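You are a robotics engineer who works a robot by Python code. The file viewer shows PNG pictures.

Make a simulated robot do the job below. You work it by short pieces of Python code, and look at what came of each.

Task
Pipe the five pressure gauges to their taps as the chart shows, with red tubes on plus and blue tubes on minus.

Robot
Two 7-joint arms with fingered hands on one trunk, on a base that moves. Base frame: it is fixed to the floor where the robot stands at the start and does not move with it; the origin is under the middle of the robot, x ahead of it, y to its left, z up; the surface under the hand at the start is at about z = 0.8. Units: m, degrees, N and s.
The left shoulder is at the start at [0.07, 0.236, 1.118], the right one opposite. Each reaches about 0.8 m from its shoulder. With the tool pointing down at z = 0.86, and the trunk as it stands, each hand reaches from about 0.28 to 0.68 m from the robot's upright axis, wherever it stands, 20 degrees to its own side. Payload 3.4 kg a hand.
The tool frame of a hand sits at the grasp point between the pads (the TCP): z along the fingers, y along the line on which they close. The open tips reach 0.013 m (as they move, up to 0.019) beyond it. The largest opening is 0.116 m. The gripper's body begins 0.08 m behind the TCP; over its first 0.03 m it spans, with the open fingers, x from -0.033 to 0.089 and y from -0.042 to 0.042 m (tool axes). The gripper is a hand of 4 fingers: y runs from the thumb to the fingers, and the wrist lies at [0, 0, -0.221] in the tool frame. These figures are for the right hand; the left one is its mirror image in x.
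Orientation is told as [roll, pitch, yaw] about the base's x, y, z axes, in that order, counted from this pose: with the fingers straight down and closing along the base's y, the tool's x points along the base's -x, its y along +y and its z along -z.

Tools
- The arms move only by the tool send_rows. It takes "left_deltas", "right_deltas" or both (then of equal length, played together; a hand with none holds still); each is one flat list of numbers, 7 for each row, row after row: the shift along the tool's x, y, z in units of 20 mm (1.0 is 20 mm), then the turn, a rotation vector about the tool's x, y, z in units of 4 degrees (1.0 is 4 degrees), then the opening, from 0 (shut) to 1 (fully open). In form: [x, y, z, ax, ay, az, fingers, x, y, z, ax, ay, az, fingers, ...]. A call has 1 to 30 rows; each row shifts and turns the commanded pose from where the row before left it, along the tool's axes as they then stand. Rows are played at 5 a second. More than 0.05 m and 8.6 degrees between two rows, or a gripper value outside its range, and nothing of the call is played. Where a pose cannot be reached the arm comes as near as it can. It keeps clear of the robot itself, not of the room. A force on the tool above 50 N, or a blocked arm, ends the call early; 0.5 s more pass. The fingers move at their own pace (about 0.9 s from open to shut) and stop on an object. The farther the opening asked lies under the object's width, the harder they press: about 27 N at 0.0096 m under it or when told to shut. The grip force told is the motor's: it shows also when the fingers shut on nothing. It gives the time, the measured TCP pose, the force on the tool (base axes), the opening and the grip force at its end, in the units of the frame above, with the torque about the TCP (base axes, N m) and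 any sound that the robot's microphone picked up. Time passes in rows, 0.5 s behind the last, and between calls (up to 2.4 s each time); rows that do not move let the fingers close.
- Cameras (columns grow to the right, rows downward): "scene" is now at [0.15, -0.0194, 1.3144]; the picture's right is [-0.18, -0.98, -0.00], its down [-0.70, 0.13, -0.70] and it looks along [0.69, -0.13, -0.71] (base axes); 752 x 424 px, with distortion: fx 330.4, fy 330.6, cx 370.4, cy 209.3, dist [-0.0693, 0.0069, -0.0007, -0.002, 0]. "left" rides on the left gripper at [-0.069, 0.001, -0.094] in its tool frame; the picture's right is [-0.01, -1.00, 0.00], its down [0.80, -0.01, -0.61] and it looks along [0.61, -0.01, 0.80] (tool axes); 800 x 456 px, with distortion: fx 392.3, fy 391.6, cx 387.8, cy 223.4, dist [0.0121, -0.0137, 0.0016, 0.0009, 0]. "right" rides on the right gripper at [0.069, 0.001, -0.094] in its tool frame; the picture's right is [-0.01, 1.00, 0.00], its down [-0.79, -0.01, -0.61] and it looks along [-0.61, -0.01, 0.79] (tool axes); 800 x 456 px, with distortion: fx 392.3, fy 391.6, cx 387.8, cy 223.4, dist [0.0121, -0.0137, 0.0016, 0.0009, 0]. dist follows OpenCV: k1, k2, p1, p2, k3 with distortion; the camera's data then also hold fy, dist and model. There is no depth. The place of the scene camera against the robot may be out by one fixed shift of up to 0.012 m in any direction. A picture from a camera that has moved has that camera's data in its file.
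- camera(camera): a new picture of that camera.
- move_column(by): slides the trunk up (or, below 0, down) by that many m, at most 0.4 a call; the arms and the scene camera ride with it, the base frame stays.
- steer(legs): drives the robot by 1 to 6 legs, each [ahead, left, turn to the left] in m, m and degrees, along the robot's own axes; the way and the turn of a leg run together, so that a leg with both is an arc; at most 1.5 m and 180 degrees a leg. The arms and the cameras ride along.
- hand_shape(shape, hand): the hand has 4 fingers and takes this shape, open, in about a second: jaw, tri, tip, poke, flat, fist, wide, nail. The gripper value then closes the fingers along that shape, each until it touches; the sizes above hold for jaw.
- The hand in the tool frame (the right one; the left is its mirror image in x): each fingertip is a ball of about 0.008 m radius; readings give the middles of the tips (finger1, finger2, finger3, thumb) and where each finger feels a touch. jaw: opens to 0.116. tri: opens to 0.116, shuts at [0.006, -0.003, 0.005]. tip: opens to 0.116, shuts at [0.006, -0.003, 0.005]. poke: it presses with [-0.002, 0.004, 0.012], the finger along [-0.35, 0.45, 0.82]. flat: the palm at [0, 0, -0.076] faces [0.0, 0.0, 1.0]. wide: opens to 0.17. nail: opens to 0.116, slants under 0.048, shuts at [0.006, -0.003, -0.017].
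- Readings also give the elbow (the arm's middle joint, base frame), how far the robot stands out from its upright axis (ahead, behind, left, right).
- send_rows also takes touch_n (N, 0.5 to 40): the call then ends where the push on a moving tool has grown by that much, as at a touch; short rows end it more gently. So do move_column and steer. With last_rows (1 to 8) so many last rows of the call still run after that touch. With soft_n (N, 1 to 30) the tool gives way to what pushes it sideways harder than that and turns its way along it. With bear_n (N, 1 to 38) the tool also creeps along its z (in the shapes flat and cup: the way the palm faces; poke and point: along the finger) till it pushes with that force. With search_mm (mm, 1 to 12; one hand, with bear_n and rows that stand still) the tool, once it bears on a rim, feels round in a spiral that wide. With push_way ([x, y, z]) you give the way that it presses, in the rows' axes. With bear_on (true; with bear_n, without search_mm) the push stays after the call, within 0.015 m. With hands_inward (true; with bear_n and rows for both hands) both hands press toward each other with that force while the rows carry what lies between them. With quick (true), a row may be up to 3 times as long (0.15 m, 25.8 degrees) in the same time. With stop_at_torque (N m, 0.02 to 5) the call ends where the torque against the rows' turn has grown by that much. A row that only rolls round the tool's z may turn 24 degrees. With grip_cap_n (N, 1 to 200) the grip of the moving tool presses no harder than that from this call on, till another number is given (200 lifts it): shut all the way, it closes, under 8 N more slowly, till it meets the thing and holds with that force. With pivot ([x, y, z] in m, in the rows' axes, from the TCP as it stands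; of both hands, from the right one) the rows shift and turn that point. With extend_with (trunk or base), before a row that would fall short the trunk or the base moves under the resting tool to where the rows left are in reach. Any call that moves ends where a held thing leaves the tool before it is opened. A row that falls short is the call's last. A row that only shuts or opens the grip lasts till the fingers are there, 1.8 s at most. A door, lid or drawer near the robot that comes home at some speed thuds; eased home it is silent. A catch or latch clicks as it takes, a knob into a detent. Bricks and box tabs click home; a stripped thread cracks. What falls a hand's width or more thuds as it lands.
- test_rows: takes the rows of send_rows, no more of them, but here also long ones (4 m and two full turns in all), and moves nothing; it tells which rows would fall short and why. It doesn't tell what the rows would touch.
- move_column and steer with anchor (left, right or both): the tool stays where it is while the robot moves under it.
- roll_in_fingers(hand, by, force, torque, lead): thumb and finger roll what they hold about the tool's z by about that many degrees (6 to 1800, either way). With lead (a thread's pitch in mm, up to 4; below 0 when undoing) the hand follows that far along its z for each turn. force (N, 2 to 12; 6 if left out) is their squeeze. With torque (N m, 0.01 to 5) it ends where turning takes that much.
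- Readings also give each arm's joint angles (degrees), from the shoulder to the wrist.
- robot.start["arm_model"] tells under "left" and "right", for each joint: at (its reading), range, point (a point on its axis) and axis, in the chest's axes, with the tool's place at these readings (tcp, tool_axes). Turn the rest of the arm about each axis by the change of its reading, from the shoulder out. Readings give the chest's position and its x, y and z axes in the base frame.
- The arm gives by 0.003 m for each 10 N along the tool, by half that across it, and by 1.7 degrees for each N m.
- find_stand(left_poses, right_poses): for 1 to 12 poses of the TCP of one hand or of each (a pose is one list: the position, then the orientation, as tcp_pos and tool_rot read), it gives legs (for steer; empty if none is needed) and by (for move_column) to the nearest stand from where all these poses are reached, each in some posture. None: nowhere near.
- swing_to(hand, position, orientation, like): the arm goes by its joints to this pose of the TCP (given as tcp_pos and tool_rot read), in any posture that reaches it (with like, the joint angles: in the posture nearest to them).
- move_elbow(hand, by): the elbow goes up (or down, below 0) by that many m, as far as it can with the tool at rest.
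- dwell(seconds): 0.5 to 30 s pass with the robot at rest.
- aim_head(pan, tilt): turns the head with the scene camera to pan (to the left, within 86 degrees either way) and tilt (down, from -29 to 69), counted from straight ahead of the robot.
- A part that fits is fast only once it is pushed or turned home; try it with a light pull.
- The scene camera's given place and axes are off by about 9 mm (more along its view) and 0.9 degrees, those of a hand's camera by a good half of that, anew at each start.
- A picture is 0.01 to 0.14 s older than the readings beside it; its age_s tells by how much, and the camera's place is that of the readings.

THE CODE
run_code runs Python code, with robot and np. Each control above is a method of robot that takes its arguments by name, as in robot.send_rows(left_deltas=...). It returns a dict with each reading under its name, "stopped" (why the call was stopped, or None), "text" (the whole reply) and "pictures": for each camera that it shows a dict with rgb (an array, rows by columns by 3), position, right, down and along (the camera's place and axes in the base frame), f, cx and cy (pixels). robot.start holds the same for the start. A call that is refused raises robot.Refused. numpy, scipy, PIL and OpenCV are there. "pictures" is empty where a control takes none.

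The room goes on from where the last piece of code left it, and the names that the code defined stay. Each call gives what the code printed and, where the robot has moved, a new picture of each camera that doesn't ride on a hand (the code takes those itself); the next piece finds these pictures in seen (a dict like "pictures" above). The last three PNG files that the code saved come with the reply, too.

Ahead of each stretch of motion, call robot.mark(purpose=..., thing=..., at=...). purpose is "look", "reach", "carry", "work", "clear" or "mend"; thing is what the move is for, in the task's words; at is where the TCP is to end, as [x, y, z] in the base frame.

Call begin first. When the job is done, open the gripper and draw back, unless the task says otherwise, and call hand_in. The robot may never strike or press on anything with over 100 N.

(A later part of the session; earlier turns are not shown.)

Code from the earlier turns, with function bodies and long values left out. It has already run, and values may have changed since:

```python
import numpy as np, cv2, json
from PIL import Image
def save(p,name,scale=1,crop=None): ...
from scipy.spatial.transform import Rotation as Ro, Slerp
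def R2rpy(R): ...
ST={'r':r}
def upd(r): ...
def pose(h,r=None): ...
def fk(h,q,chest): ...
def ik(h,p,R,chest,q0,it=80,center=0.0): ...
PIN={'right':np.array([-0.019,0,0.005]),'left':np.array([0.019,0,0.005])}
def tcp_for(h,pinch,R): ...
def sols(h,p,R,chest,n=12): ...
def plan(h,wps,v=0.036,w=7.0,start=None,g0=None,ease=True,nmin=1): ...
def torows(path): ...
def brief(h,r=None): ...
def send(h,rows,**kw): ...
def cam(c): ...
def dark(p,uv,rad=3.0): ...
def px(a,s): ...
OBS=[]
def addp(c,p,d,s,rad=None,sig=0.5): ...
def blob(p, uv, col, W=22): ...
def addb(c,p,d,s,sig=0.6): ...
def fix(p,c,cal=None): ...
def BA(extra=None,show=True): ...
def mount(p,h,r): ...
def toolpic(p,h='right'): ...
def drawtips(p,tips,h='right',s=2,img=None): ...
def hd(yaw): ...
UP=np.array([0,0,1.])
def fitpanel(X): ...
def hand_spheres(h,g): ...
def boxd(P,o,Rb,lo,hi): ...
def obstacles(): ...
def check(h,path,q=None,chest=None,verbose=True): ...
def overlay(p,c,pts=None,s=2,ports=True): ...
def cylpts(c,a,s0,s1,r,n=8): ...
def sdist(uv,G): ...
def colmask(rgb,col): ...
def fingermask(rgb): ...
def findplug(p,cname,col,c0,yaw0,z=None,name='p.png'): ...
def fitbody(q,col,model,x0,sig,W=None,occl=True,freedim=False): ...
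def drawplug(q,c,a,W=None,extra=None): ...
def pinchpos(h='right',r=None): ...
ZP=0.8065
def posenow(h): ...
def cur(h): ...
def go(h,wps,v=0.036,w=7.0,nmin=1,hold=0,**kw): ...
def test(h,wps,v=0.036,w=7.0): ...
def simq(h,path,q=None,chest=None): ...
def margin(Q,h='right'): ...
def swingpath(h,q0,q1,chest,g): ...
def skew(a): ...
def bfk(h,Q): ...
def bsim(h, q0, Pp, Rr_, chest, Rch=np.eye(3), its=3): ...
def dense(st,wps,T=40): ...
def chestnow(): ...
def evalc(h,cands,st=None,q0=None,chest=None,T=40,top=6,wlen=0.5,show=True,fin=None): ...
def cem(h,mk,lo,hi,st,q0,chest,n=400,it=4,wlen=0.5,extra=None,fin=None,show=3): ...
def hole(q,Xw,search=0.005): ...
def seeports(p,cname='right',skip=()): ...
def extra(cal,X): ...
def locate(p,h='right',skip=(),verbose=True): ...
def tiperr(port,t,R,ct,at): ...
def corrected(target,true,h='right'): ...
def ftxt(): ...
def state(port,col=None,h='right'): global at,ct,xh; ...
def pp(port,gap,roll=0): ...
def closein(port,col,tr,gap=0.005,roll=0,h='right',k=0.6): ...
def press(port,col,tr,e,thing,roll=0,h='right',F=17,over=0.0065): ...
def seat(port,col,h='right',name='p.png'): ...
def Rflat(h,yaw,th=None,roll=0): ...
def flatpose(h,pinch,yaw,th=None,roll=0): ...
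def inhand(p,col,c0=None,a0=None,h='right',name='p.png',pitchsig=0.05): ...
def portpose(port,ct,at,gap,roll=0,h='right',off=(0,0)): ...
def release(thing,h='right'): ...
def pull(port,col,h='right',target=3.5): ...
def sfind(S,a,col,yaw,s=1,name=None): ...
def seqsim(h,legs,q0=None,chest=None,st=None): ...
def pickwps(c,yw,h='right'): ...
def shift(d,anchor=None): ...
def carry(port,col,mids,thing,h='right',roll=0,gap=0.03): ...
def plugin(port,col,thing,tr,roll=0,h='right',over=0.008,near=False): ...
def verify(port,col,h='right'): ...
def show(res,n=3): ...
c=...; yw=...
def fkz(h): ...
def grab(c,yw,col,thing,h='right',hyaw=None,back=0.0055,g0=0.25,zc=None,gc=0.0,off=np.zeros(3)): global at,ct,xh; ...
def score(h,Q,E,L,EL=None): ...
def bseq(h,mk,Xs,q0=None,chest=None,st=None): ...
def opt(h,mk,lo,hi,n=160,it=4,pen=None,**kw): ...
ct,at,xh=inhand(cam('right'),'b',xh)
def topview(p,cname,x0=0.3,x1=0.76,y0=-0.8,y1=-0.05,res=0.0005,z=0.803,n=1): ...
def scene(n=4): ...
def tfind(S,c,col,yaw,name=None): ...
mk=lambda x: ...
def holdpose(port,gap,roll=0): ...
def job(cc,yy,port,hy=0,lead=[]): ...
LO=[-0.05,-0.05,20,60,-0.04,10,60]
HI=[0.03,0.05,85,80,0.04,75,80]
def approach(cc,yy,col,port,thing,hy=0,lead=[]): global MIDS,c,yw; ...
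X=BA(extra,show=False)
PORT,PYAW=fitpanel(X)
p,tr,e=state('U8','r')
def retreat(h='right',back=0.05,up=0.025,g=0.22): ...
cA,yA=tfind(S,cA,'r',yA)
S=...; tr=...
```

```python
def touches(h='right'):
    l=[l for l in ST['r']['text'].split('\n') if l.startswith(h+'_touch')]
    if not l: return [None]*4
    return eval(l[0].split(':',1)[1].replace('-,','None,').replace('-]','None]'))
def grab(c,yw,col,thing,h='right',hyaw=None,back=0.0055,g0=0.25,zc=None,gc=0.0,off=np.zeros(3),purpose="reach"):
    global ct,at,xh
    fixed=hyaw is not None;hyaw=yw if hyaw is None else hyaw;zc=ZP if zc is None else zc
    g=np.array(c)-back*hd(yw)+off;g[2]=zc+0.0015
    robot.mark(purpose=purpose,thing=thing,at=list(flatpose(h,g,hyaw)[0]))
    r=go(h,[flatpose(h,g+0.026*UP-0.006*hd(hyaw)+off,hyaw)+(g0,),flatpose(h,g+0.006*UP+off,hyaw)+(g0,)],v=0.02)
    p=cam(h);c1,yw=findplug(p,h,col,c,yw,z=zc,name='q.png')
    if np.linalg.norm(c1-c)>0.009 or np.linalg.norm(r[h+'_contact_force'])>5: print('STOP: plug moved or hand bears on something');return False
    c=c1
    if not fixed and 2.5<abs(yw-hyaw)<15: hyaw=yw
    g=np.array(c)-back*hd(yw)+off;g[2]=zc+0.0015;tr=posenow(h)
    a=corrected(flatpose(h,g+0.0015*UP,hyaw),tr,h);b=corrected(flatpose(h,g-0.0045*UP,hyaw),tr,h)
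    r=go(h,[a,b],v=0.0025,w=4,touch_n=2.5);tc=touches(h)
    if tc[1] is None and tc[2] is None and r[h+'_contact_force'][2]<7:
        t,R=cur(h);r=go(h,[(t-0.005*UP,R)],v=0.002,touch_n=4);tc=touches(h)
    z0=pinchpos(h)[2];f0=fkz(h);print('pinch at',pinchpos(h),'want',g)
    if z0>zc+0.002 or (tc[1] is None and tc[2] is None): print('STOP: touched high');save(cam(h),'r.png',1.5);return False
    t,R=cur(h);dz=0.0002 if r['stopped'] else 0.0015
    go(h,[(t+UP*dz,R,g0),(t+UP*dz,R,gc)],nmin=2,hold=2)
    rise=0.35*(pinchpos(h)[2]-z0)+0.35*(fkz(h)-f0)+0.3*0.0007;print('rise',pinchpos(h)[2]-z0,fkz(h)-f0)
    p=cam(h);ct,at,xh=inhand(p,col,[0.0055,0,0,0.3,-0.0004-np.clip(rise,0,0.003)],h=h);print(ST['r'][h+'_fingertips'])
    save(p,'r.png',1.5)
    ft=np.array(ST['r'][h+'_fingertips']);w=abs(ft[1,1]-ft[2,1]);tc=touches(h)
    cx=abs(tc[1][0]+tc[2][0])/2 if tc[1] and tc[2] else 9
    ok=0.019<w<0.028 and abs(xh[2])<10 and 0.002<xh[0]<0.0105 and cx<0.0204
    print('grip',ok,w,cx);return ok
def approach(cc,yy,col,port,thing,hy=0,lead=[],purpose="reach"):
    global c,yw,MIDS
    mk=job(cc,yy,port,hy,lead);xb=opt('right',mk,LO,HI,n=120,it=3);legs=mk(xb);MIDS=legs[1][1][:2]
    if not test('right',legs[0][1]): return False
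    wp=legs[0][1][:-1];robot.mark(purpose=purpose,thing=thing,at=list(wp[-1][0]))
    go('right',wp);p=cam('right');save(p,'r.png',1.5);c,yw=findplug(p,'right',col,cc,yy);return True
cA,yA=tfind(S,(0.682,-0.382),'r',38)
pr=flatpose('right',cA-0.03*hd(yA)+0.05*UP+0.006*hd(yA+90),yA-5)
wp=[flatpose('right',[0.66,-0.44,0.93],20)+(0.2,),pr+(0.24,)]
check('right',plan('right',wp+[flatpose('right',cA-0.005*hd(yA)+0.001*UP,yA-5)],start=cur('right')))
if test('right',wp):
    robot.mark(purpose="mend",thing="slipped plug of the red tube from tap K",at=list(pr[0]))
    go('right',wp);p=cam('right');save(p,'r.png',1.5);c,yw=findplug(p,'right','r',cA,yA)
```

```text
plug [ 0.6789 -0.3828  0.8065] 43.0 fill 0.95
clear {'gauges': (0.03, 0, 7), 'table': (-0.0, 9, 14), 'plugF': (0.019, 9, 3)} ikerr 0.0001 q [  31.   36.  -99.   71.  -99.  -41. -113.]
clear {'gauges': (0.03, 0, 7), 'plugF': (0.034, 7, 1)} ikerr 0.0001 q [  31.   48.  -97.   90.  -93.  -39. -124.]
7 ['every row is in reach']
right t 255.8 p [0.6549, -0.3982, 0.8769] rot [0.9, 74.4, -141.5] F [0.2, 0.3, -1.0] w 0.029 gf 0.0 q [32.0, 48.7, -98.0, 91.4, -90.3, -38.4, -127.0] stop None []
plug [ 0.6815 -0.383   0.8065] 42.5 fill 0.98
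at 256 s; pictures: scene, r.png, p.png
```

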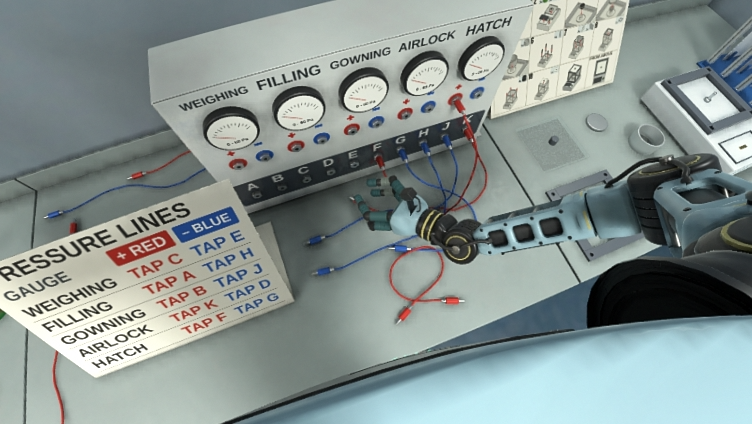

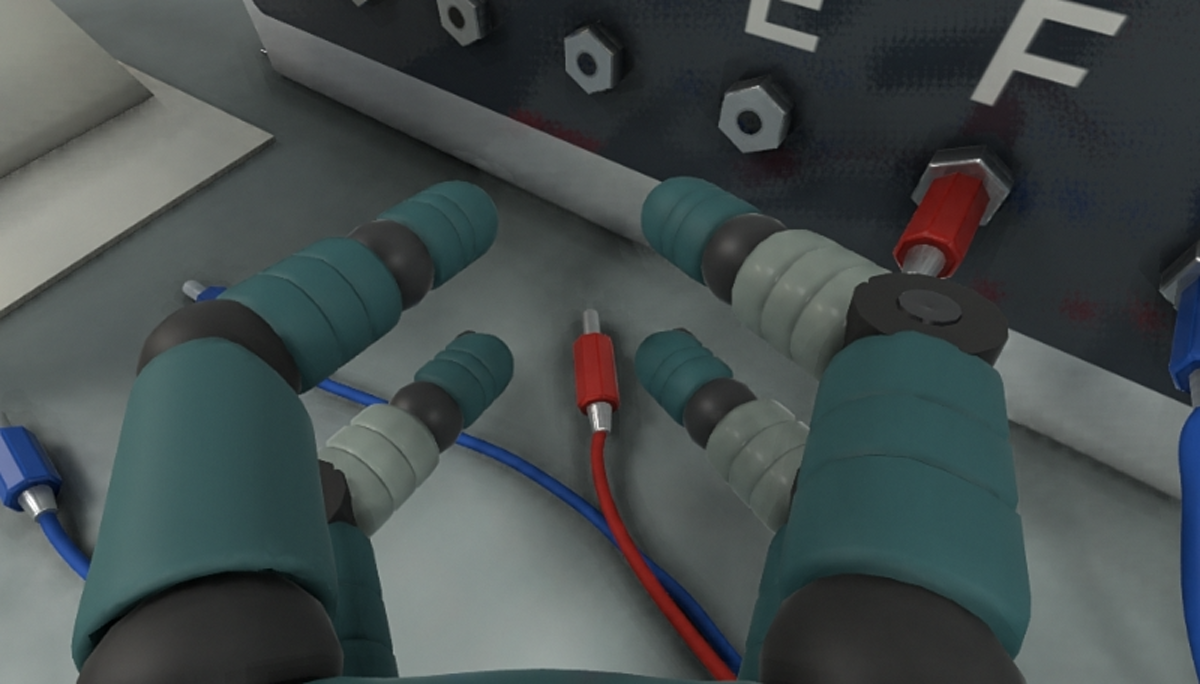

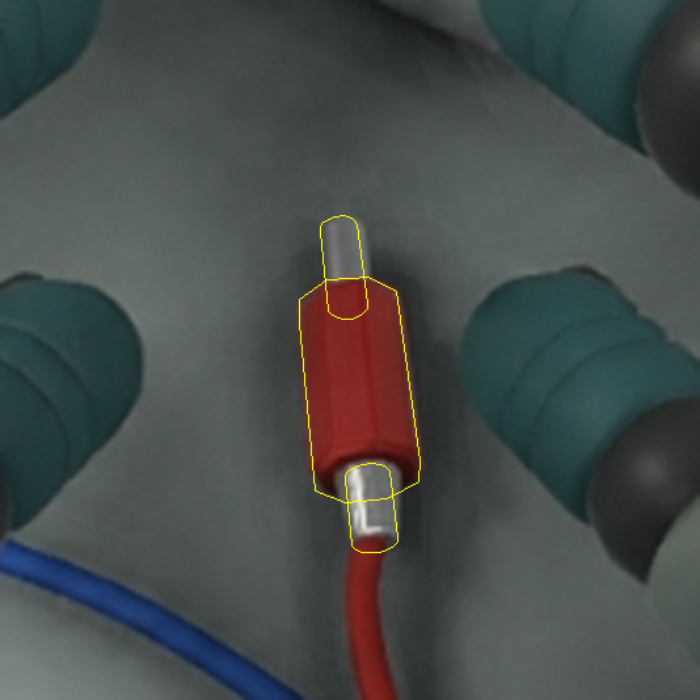

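```python
ok=grab(c,yw,'r',"slipped plug of the red tube from tap K",hyaw=yw-3,g0=0.22,purpose="mend")
```

```text
right t 257.2 p [0.6789, -0.3867, 0.8354] rot [2.0, 74.6, -138.9] F [-0.6, -1.0, -0.4] w 0.026 gf 0.1 q [33.2, 38.6, -100.4, 74.4, -98.7, -39.7, -114.6] stop None []
plug [ 0.682  -0.382   0.8065] 42.6 fill 0.96
right t 259.4 p [0.6782, -0.3879, 0.8273] rot [0.7, 74.8, -140.1] F [0.2, 0.3, 1.3] w 0.0252 gf 0.0 q [32.8, 36.7, -101.0, 71.0, -100.2, -40.9, -112.1] stop stopped in row 7 (right hand): the force on the tool changed by as much as was asked; the commanded pose now lies on the row's line, as far along as the tool got ['right_touch: [-, [-0.0265, 0.0216, 0.0066], [-0.0257, -0.0211, 0.0071], -]', "stopped in row 7 (right hand): the force on the tool changed by as much as was asked; the commanded pose now lies on the row's line, as far along as the tool got"]
pinch at [ 0.6781 -0.388   0.8077] want [ 0.678  -0.3858  0.808 ]
right t 261.6 p [0.68, -0.3877, 0.8264] rot [0.6, 74.9, -140.2] F [-0.2, 0.6, 1.2] w 0.0001 gf 27.1 q [32.9, 36.5, -101.0, 70.7, -100.3, -40.9, -111.9] stop None ['right_touch: [-, [-0.0188, 0.0071, 0.0042], [-0.0177, -0.0058, 0.0048], -]']
rise -0.0009002696599399451 9.623357652166487e-05
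in hand: along,lat,yaw,pitch,up [ 0.0029 -0.0006  2.1209  0.2971 -0.0004] fill 0.95
[[0.0197, 0.0068, 0.0064], [-0.0189, 0.0114, 0.0045], [-0.0191, -0.0116, 0.0047], [0.0197, -0.0017, 0.0044]]
grip True 0.023 0.018250000000000002
at 262 s; pictures: scene, q.png, p.png, r.png
```

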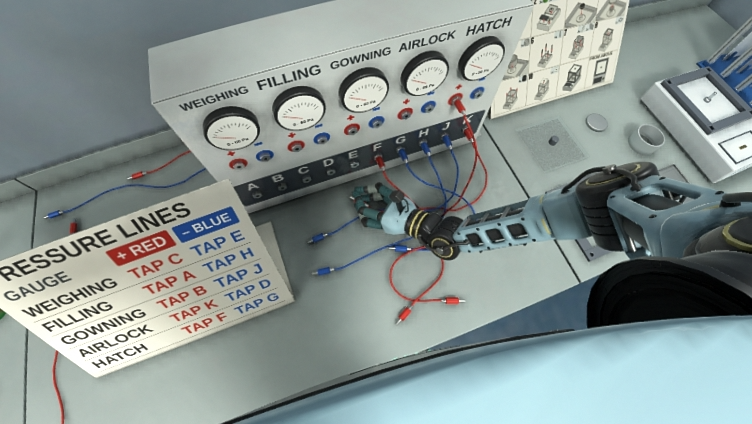

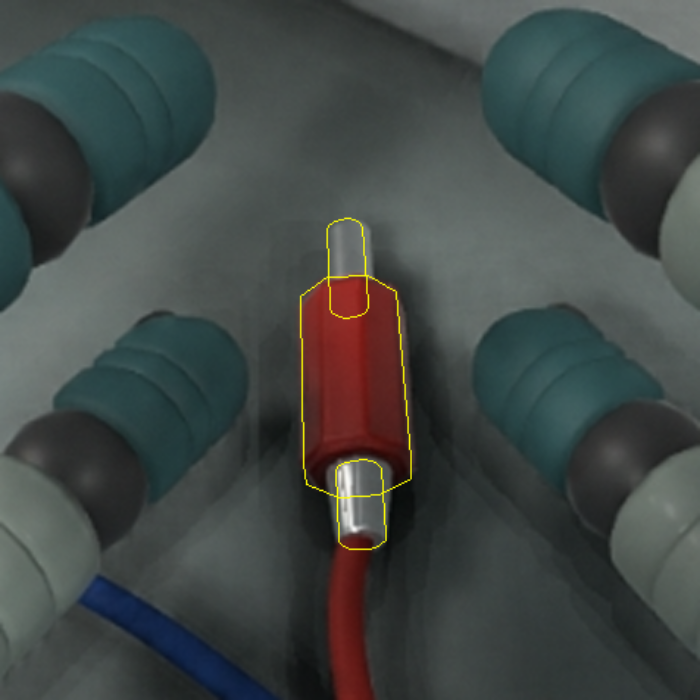

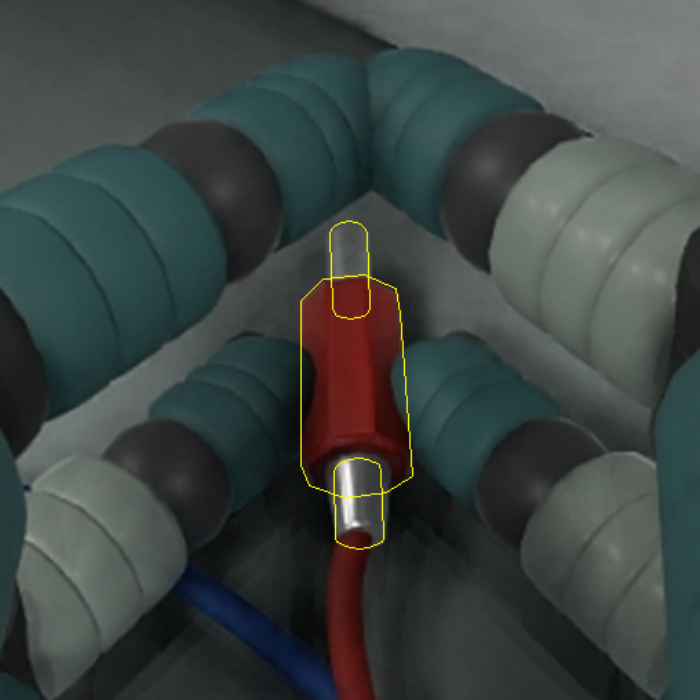

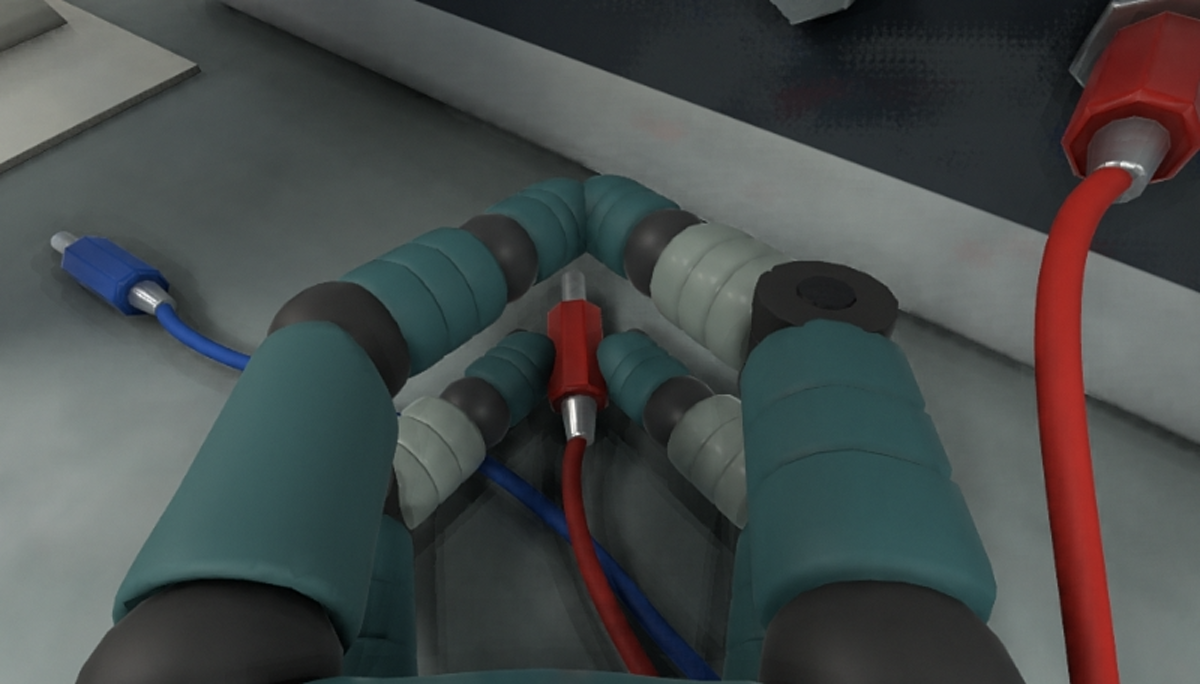

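```python
tr=carry('U6','r',[flatpose('right',[0.662,-0.39,0.865],38),flatpose('right',[0.648,-0.45,0.96],22)],"red tube from tap K to AIRLOCK plus")
S=scene();Image.fromarray(topview(S,'scene')).save('s.png')
```

```text
[(9, 'j7', 0.0, 13, [32, 59, -82, 117, -40, -61, -162])]
clear {'gauges': (0.031, 9, 7), 'table': (-0.0, 0, 21), 'plugF': (0.014, 1, 3)} ikerr 0.0 q [  28.   64.  -83.  124.  -46.  -66. -161.]
9 ['every row is in reach']
right t 266.6 p [0.6861, -0.5069, 1.0108] rot [0.1, 74.5, -179.4] F [0.2, -0.4, 0.2] w 0.0001 gf 26.9 q [28.7, 63.8, -84.4, 124.1, -45.8, -66.0, -161.1] stop None ['right_touch: [-, [-0.019, 0.007, 0.0033], [-0.0181, -0.0063, 0.0046], -]']
in hand: along,lat,yaw,pitch,up [ 0.0028 -0.0007  1.0852  0.3071 -0.0004] fill 0.97
locate ['C', 'D', 'U4', 'U5', 'U7', 'U9'] shift mm [-0.8  0.3 -0.8] rot [0.1  0.08 0.02] res px 0.65
gap,lat,up [29.9  1.   1.2] ang [-0.8  0. ] F [0.2, -0.4, 0.2] T [0.01, -0.01, 0.0]
at 270 s; pictures: scene, p.png, r.png, s.png
```

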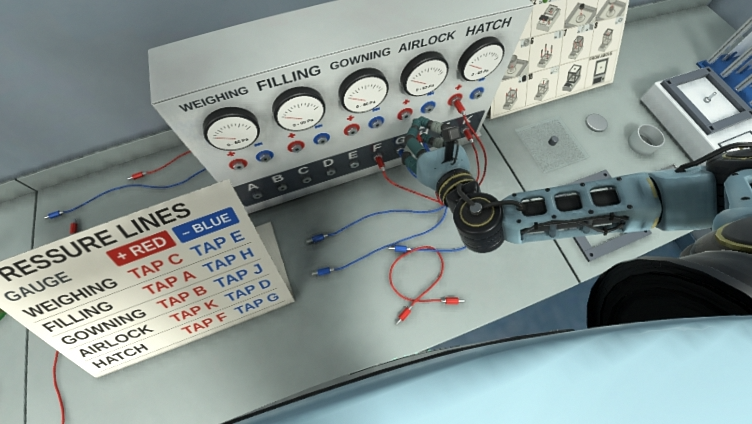

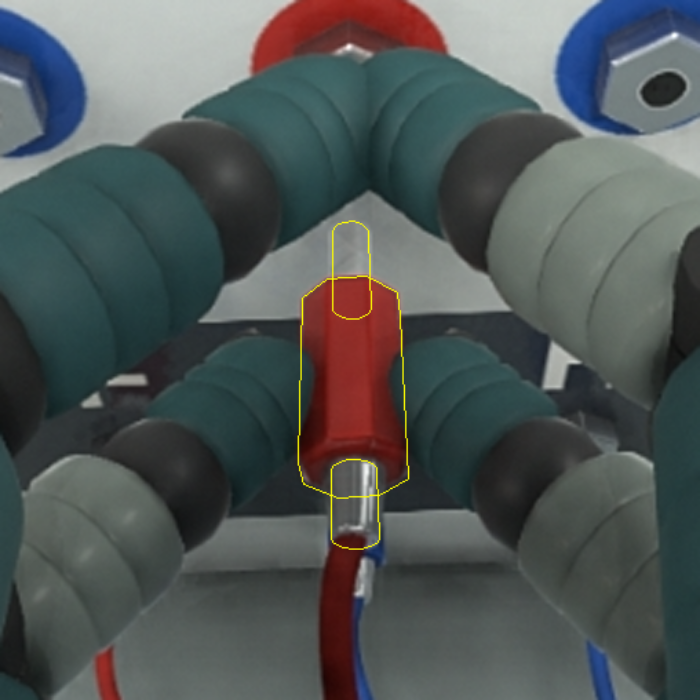

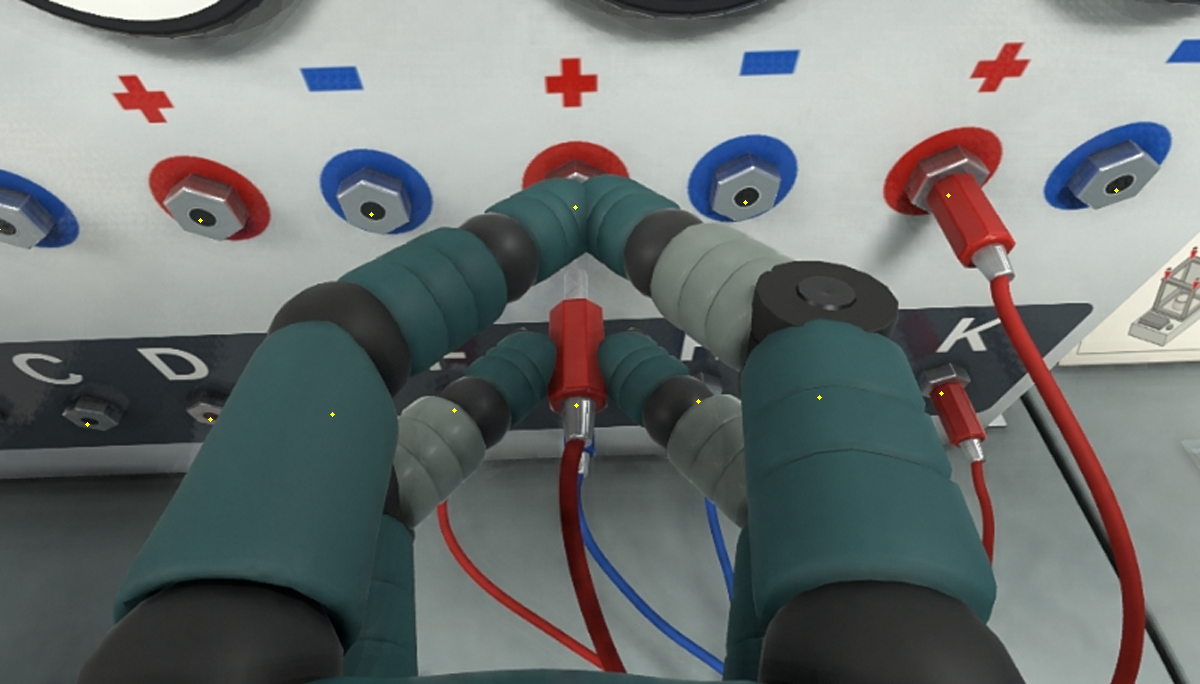

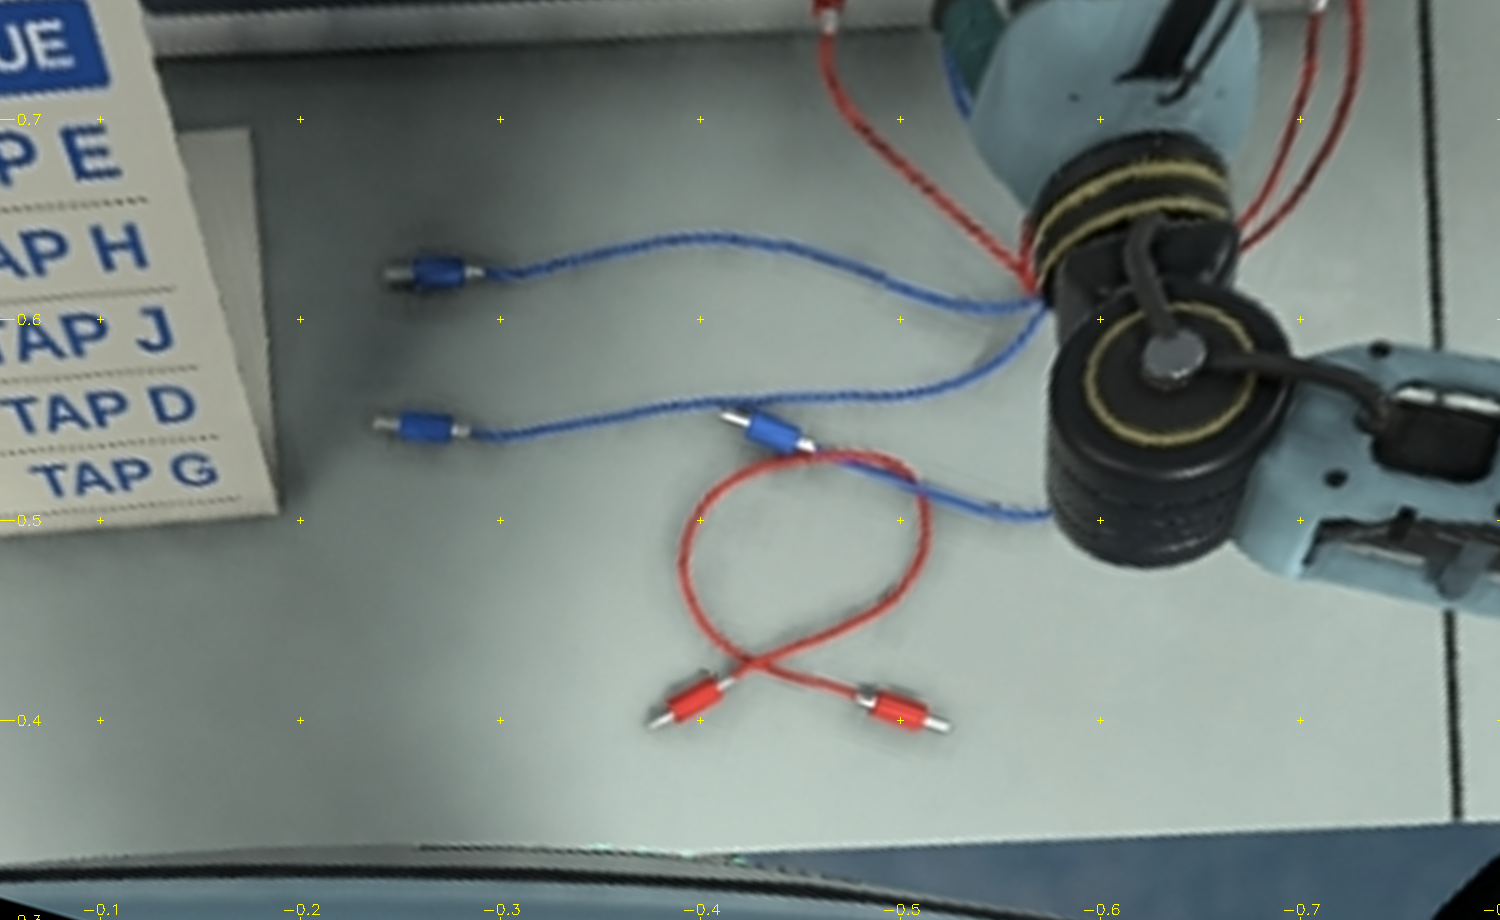

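```python
def plugin(port,col,thing,tr,roll=0,h='right',over=0.008,near=False,tilt=None):
    n=hd(PYAW)
    p,tr,e=state(port,col,h) if near else closein(port,col,tr,roll=roll,h=h)
    for k in range(2):
        if max(abs(e[1]),abs(e[2]))<1.6 or max(abs(e[1]),abs(e[2]))>5 or e[0]<1.5: break
        t,R=cur(h);go(h,[(t-(e[1]*hd(PYAW+90)+e[2]*UP)/1000+n*max(0,e[0]/1000-0.0035),R)],v=0.004);p,tr,e=state(port,col,h)
    if not(abs(e[1])<2 and abs(e[2])<2 and e[0]>0.5): print('NOT LINED UP');return False
    t,R=cur(h);lat=-(e[1]*hd(PYAW+90)+e[2]*UP)/1000;gap=e[0]/1000
    if tilt is None: tilt=3 if xh[0]<0.0038 else 0
    robot.mark(purpose="work",thing=thing,at=list(portpose(port,ct,at,-0.0133,roll,h)[0]))
    wp=[(t+lat+n*max(0.0005,gap-0.003),R)];te=t+lat+n*(gap+0.0133+over)
    if tilt:
        ax=np.cross(n,R@(Rflat(h,0).T@UP));D=Ro.from_rotvec(ax/np.linalg.norm(ax)*np.radians(tilt)).as_matrix();pv=R@(PIN[h]+Rflat(h,0).T@[0.02,0,0])
        wp+=[(t+lat+n*(gap+0.003),R),(t+lat+n*(gap+0.012)+pv-D@pv,D@R),(te+pv-D@pv,D@R)]
    else: wp.append((te,R))
    r=go(h,wp,v=0.0032,touch_n=24)
    snap=any('snap' in l for l in ftxt());print(ftxt())
    p,g=seat(port,col,h)
    if not snap or g>2: print('NOT SEATED');return False
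    return verify(port,col,h)
R=cur('right')[1];ax=np.cross(hd(PYAW),R@(Rflat('right',0).T@UP));print(ax,(Ro.from_rotvec(ax*np.radians(3)).as_matrix()@R)[:,2],R[:,2])
ok=plugin('U6','r',"red tube from tap K into AIRLOCK plus",tr)
```

```text
[ 0.0404 -0.9992 -0.0001] [ 0.977   0.0037 -0.213 ] [ 0.9646  0.0032 -0.2638]
right t 273.3 p [0.7107, -0.5088, 1.0104] rot [0.1, 74.7, -179.2] F [-0.3, 0.1, 0.1] w 0.0001 gf 26.9 q [30.9, 62.0, -82.8, 120.2, -43.3, -62.5, -161.5] stop None ['right_touch: [-, [-0.0191, 0.007, 0.0046], [-0.0185, -0.0067, 0.005], -]']
in hand: along,lat,yaw,pitch,up [ 0.0028 -0.0007  0.9665  0.3168 -0.0004] fill 0.96
locate ['U4'] shift mm [-1.4  0.7 -0.4] rot [-0.01  0.01  0.02] res px 0.1
gap,lat,up [ 2.7  0.6 -0.9] ang [-0.4  0.3] F [-0.3, 0.1, 0.1] T [-0.02, 0.0, -0.02]
right t 276.1 p [0.7266, -0.5063, 1.0085] rot [0.9, 77.1, -178.1] F [-9.4, -0.8, 0.3] w 0.0001 gf 27.2 q [31.7, 59.4, -82.2, 115.5, -45.5, -60.9, -159.9] stop None ['right_touch: [-, [-0.0179, 0.0074, 0.0045], [-0.0182, -0.0059, 0.0047], -]']
['heard: snap']
body to nut mm 1.0 fill 0.97 F [-9.4, -0.8, 0.3] T [-0.02, 0.2, -0.01]
right t 277.0 p [0.7264, -0.5087, 1.0084] rot [0.8, 77.8, -178.1] F [3.9, 0.5, -1.2] w 0.0001 gf 27.3 q [31.1, 59.8, -82.4, 116.1, -46.9, -61.6, -159.2] stop None ['right_touch: [-, [-0.0191, 0.0071, 0.0039], [-0.0181, -0.0061, 0.0047], -]']
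[]
body to nut mm 0.3 fill 0.97 F [3.9, 0.5, -1.2] T [0.03, -0.06, -0.02]
OK U6
at 277 s; pictures: scene, p.png
```

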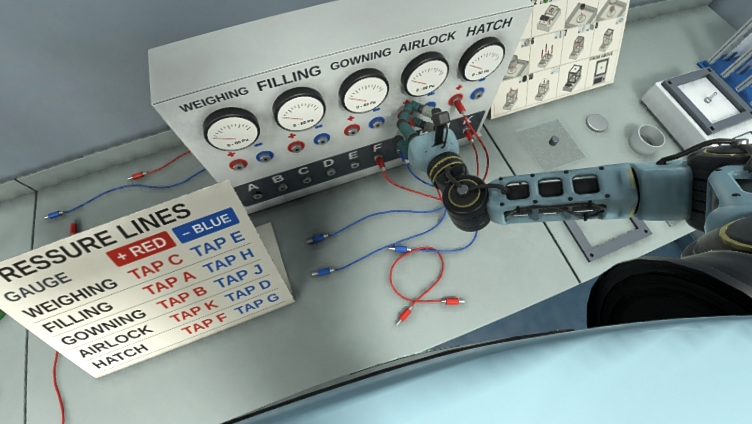

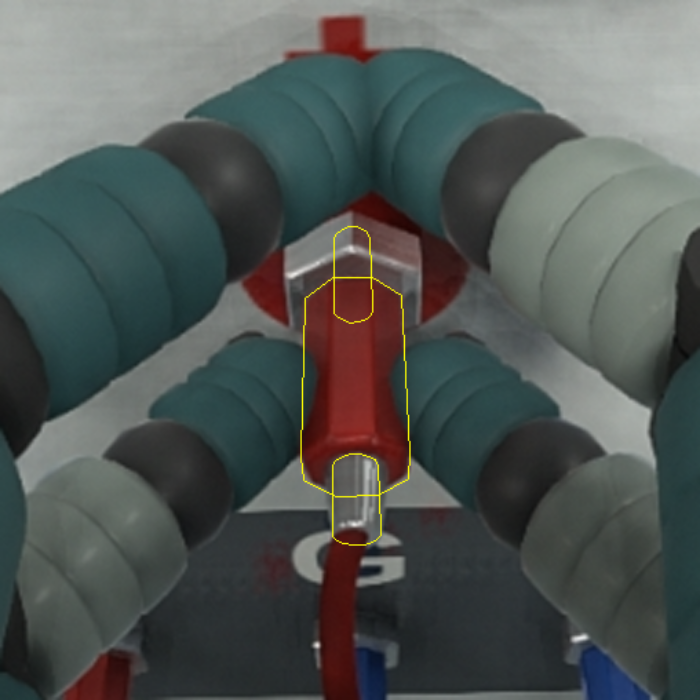

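```python
release("red tube in AIRLOCK plus")
go('right',retreat(back=0.075,up=0.035))
robot.mark(purpose="reach",thing="free plug of the blue tube from tap J",at=[0.622,-0.285,0.877])
shift([0,0.07,0])
S=scene();cBL,yBL=tfind(S,(0.623,-0.27),'b',91);Image.fromarray(topview(S,'scene')).save('s.png')
def job(cc,yy,port,hy=0,lead=[],bk=0.012):
    pr=flatpose('right',cc-bk*hd(yy)+0.05*UP,yy+hy);pk=flatpose('right',cc-0.006*hd(yy)+0.001*UP,yy+hy);P_=PORT[port]
    s0=lead[-1][0] if lead else cur('right')[0];m1=(s0+pr[0])/2;m2=(cc+P_)/2
    return lambda x:[('rows',list(lead)+[flatpose('right',[m1[0]+x[0],m1[1]+x[1],max(0.925,m1[2])],x[2],x[3])+(0.26,),pr,pk]),('rows',[flatpose('right',cc+0.05*UP,yy+hy-4),flatpose('right',[min(m2[0]+x[4],0.64),m2[1],0.97],x[5],x[6]),holdpose(port,0.03),holdpose(port,-0.0133)])]
approach(cBL,yBL,'b','U5',"free plug of the blue tube from tap J",hy=-4)
```

```text
right t 278.8 p [0.7259, -0.5071, 1.0092] rot [0.7, 77.5, -178.2] F [0.2, 0.5, -0.9] w 0.0265 gf 0.0 q [31.1, 59.8, -82.3, 116.1, -46.7, -61.5, -159.4] stop None []
right t 280.3 p [0.6481, -0.51, 1.0439] rot [0.8, 77.5, -178.1] F [-0.3, -0.2, -0.3] w 0.0302 gf 0.2 q [24.9, 69.7, -85.0, 133.3, -52.0, -70.5, -161.0] stop None []
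steer None
base [0.2225, -0.2189, -0.1] chest [0.2214, -0.2211, 1.3393]
right t 282.2 p [0.6475, -0.4411, 1.0433] rot [0.3, 77.5, -178.6] F [-0.3, -0.3, 0.1] w 0.0299 gf 0.1 q [24.9, 69.7, -85.0, 133.3, -52.0, -70.5, -160.9] stop None []
plug [ 0.6228 -0.269   0.8065] 93.9 fill 0.92
score 2.3 marg 15.0 err 0.0 spd 23.0 len 29.0 x [-0.014 -0.025 20.    77.28   0.021 59.207 78.478]
   [[47, 18, -126, 36, -152, -65, -61], [42, 62, -94, 117, -42, -61, -156]]
clear {'table': (0.0, 16, 14), 'plugF': (0.038, 16, 30), 'plugG': (0.034, 16, 30)} ikerr 0.0002 q [  47.   19. -126.   37. -153.  -65.  -61.]
16 ['every row is in reach']
right t 285.5 p [0.6224, -0.2813, 0.8749] rot [-1.3, 74.7, -91.1] F [0.2, 1.1, 0.4] w 0.03 gf 0.0 q [59.0, 32.1, -127.5, 62.7, -154.0, -55.4, -62.7] stop None []
plug [ 0.6246 -0.2695  0.8065] 93.3 fill 0.98
at 285 s; pictures: scene, s.png, r.png, p.png
```

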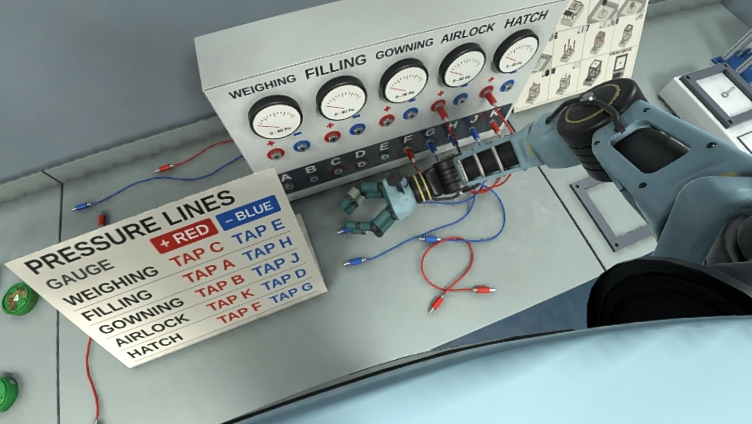

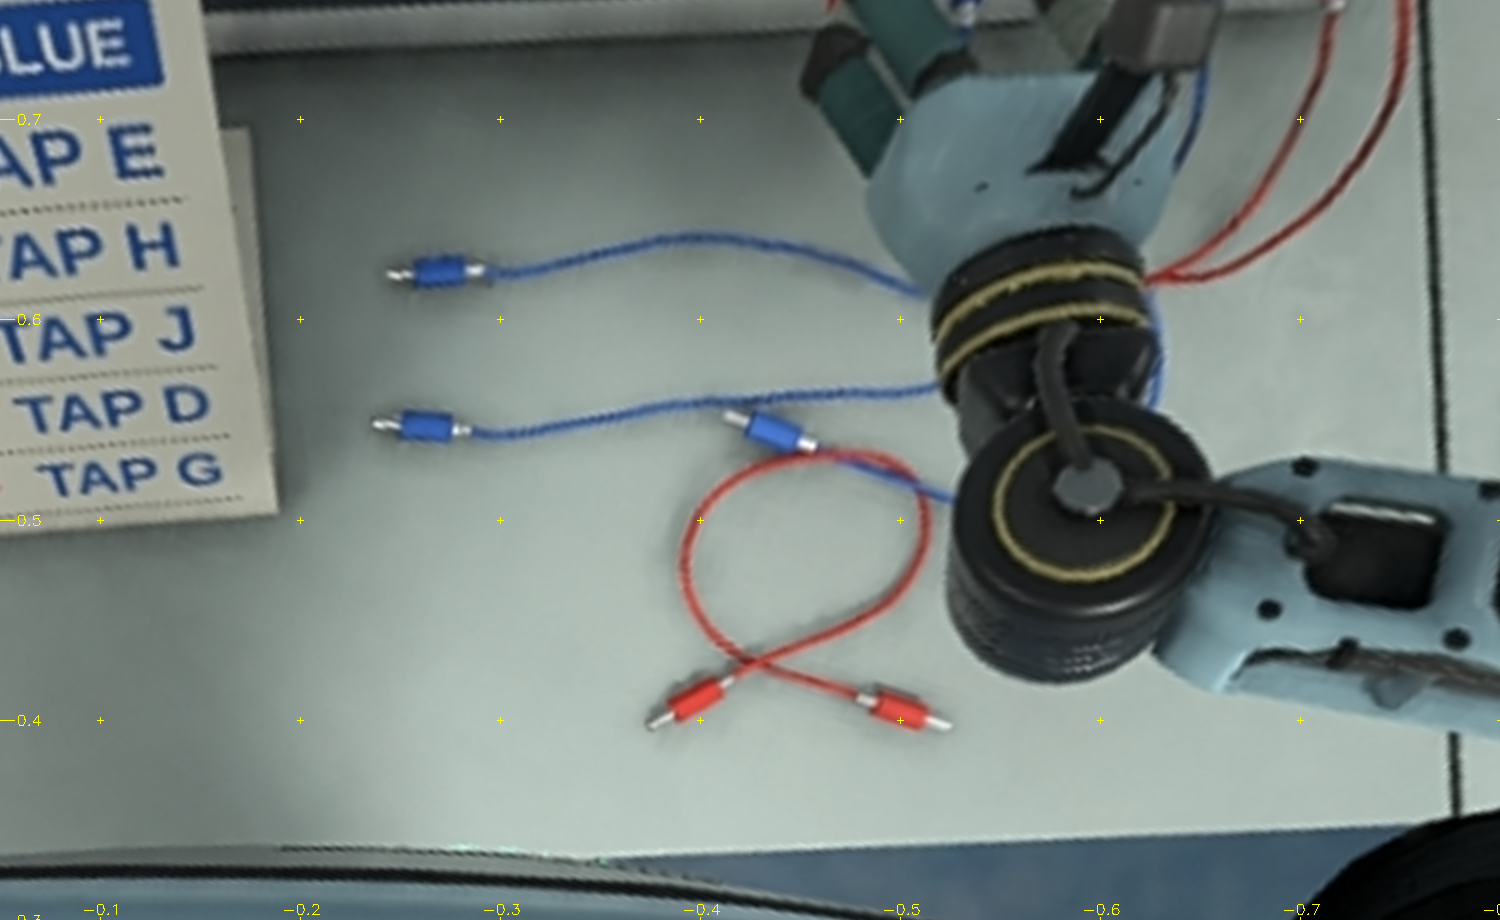

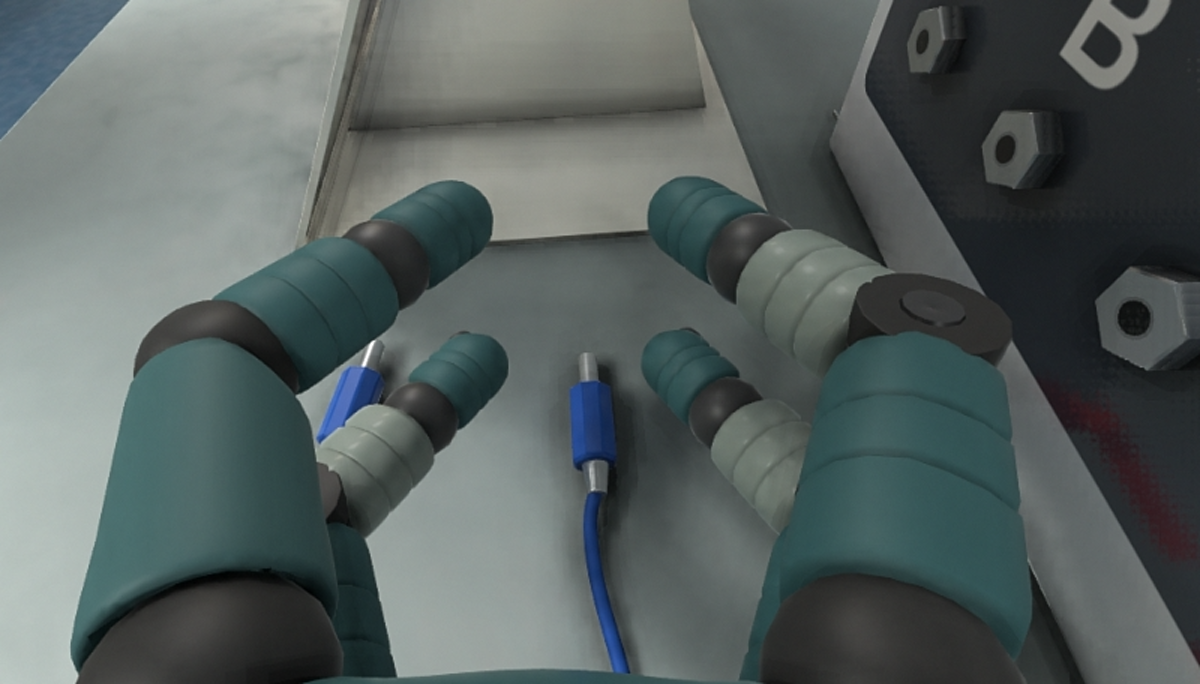

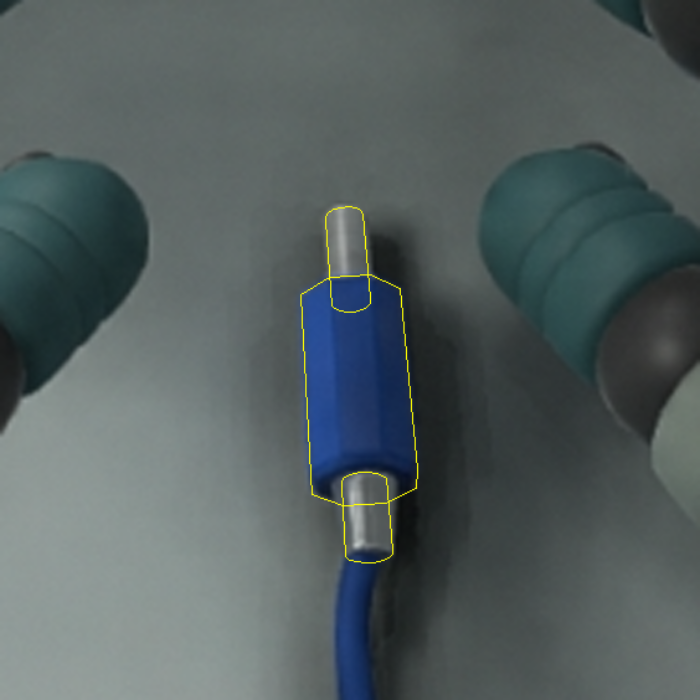

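```python
if grab(c,yw,'b',"free plug of the blue tube from tap J",hyaw=yw-3,back=0.0068):
    tr=carry('U5','b',[flatpose('right',[0.622,-0.285,0.86],84),flatpose('right',[0.635,-0.375,0.965],50,78)],"blue tube from tap J to GOWNING minus")
    S=scene();Image.fromarray(topview(S,'scene')).save('s.png')
```

```text
right t 286.8 p [0.6245, -0.2765, 0.8342] rot [-1.6, 74.9, -91.0] F [0.8, -1.0, 0.3] w 0.0295 gf 0.0 q [50.1, 22.3, -126.5, 42.9, -153.2, -63.5, -61.7] stop None []
plug [ 0.6252 -0.2701  0.8065] 93.0 fill 0.97
right t 288.5 p [0.6275, -0.2782, 0.8254] rot [0.1, 74.9, -89.5] F [0.5, 0.2, 1.8] w 0.0294 gf 0.0 q [48.3, 20.2, -126.4, 37.7, -153.2, -65.7, -61.3] stop stopped in row 6 (right hand): the force on the tool changed by as much as was asked; the commanded pose now lies on the row's line, as far along as the tool got ['right_touch: [-, [-0.0248, 0.022, 0.0066], [-0.0247, -0.0234, 0.0065], -]', "stopped in row 6 (right hand): the force on the tool changed by as much as was asked; the commanded pose now lies on the row's line, as far along as the tool got"]
pinch at [ 0.6275 -0.2783  0.8058] want [ 0.6256 -0.2769  0.808 ]
right t 290.8 p [0.6271, -0.2784, 0.8255] rot [0.1, 74.9, -89.5] F [-0.3, -0.2, 0.7] w 0.0029 gf 27.5 q [48.3, 20.2, -126.4, 37.7, -153.2, -65.7, -61.3] stop None ['right_touch: [-, [-0.0191, 0.0064, 0.0056], [-0.0193, -0.0063, 0.0046], -]']
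rise 9.999999999998899e-05 0.0
in hand: along,lat,yaw,pitch,up [ 0.0077 -0.0009  0.8824  0.3049 -0.0006] fill 0.98
[[0.0192, 0.0065, 0.0025], [-0.0187, 0.012, 0.0044], [-0.0184, -0.0103, 0.0047], [0.0194, -0.0044, 0.002]]
grip True 0.0223 0.019200000000000002
[(10, 'j5', 0.0, 24, [40, 62, -91, 118, -41, -61, -157])]
clear {'gauges': (0.036, 15, 7), 'table': (-0.001, 0, 14), 'plugF': (0.035, 0, 30), 'plugG': (0.03, 0, 30)} ikerr 0.0001 q [  35.   67.  -93.  125.  -47.  -66. -157.]
15 ['every row is in reach']
right t 294.3 p [0.6759, -0.4499, 1.0114] rot [1.0, 74.8, -177.9] F [0.5, -0.2, -0.8] w 0.0029 gf 27.4 q [36.1, 67.2, -93.9, 125.3, -47.2, -67.0, -156.6] stop None ['right_touch: [-, [-0.019, 0.007, 0.0052], [-0.0188, -0.0059, 0.0031], -]']
in hand: along,lat,yaw,pitch,up [ 0.0079 -0.0009  0.9537  0.3205 -0.0006] fill 0.98
locate ['B', 'U2', 'U3', 'U4', 'U7'] shift mm [-1.1  0.5 -0.2] rot [0.17 0.07 0.04] res px 0.6
gap,lat,up [31.8  0.   1.5] ang [-0.2  0.4] F [0.5, -0.2, -0.8] T [0.0, 0.0, -0.01]
at 295 s; pictures: scene, p.png, r.png, s.png
```

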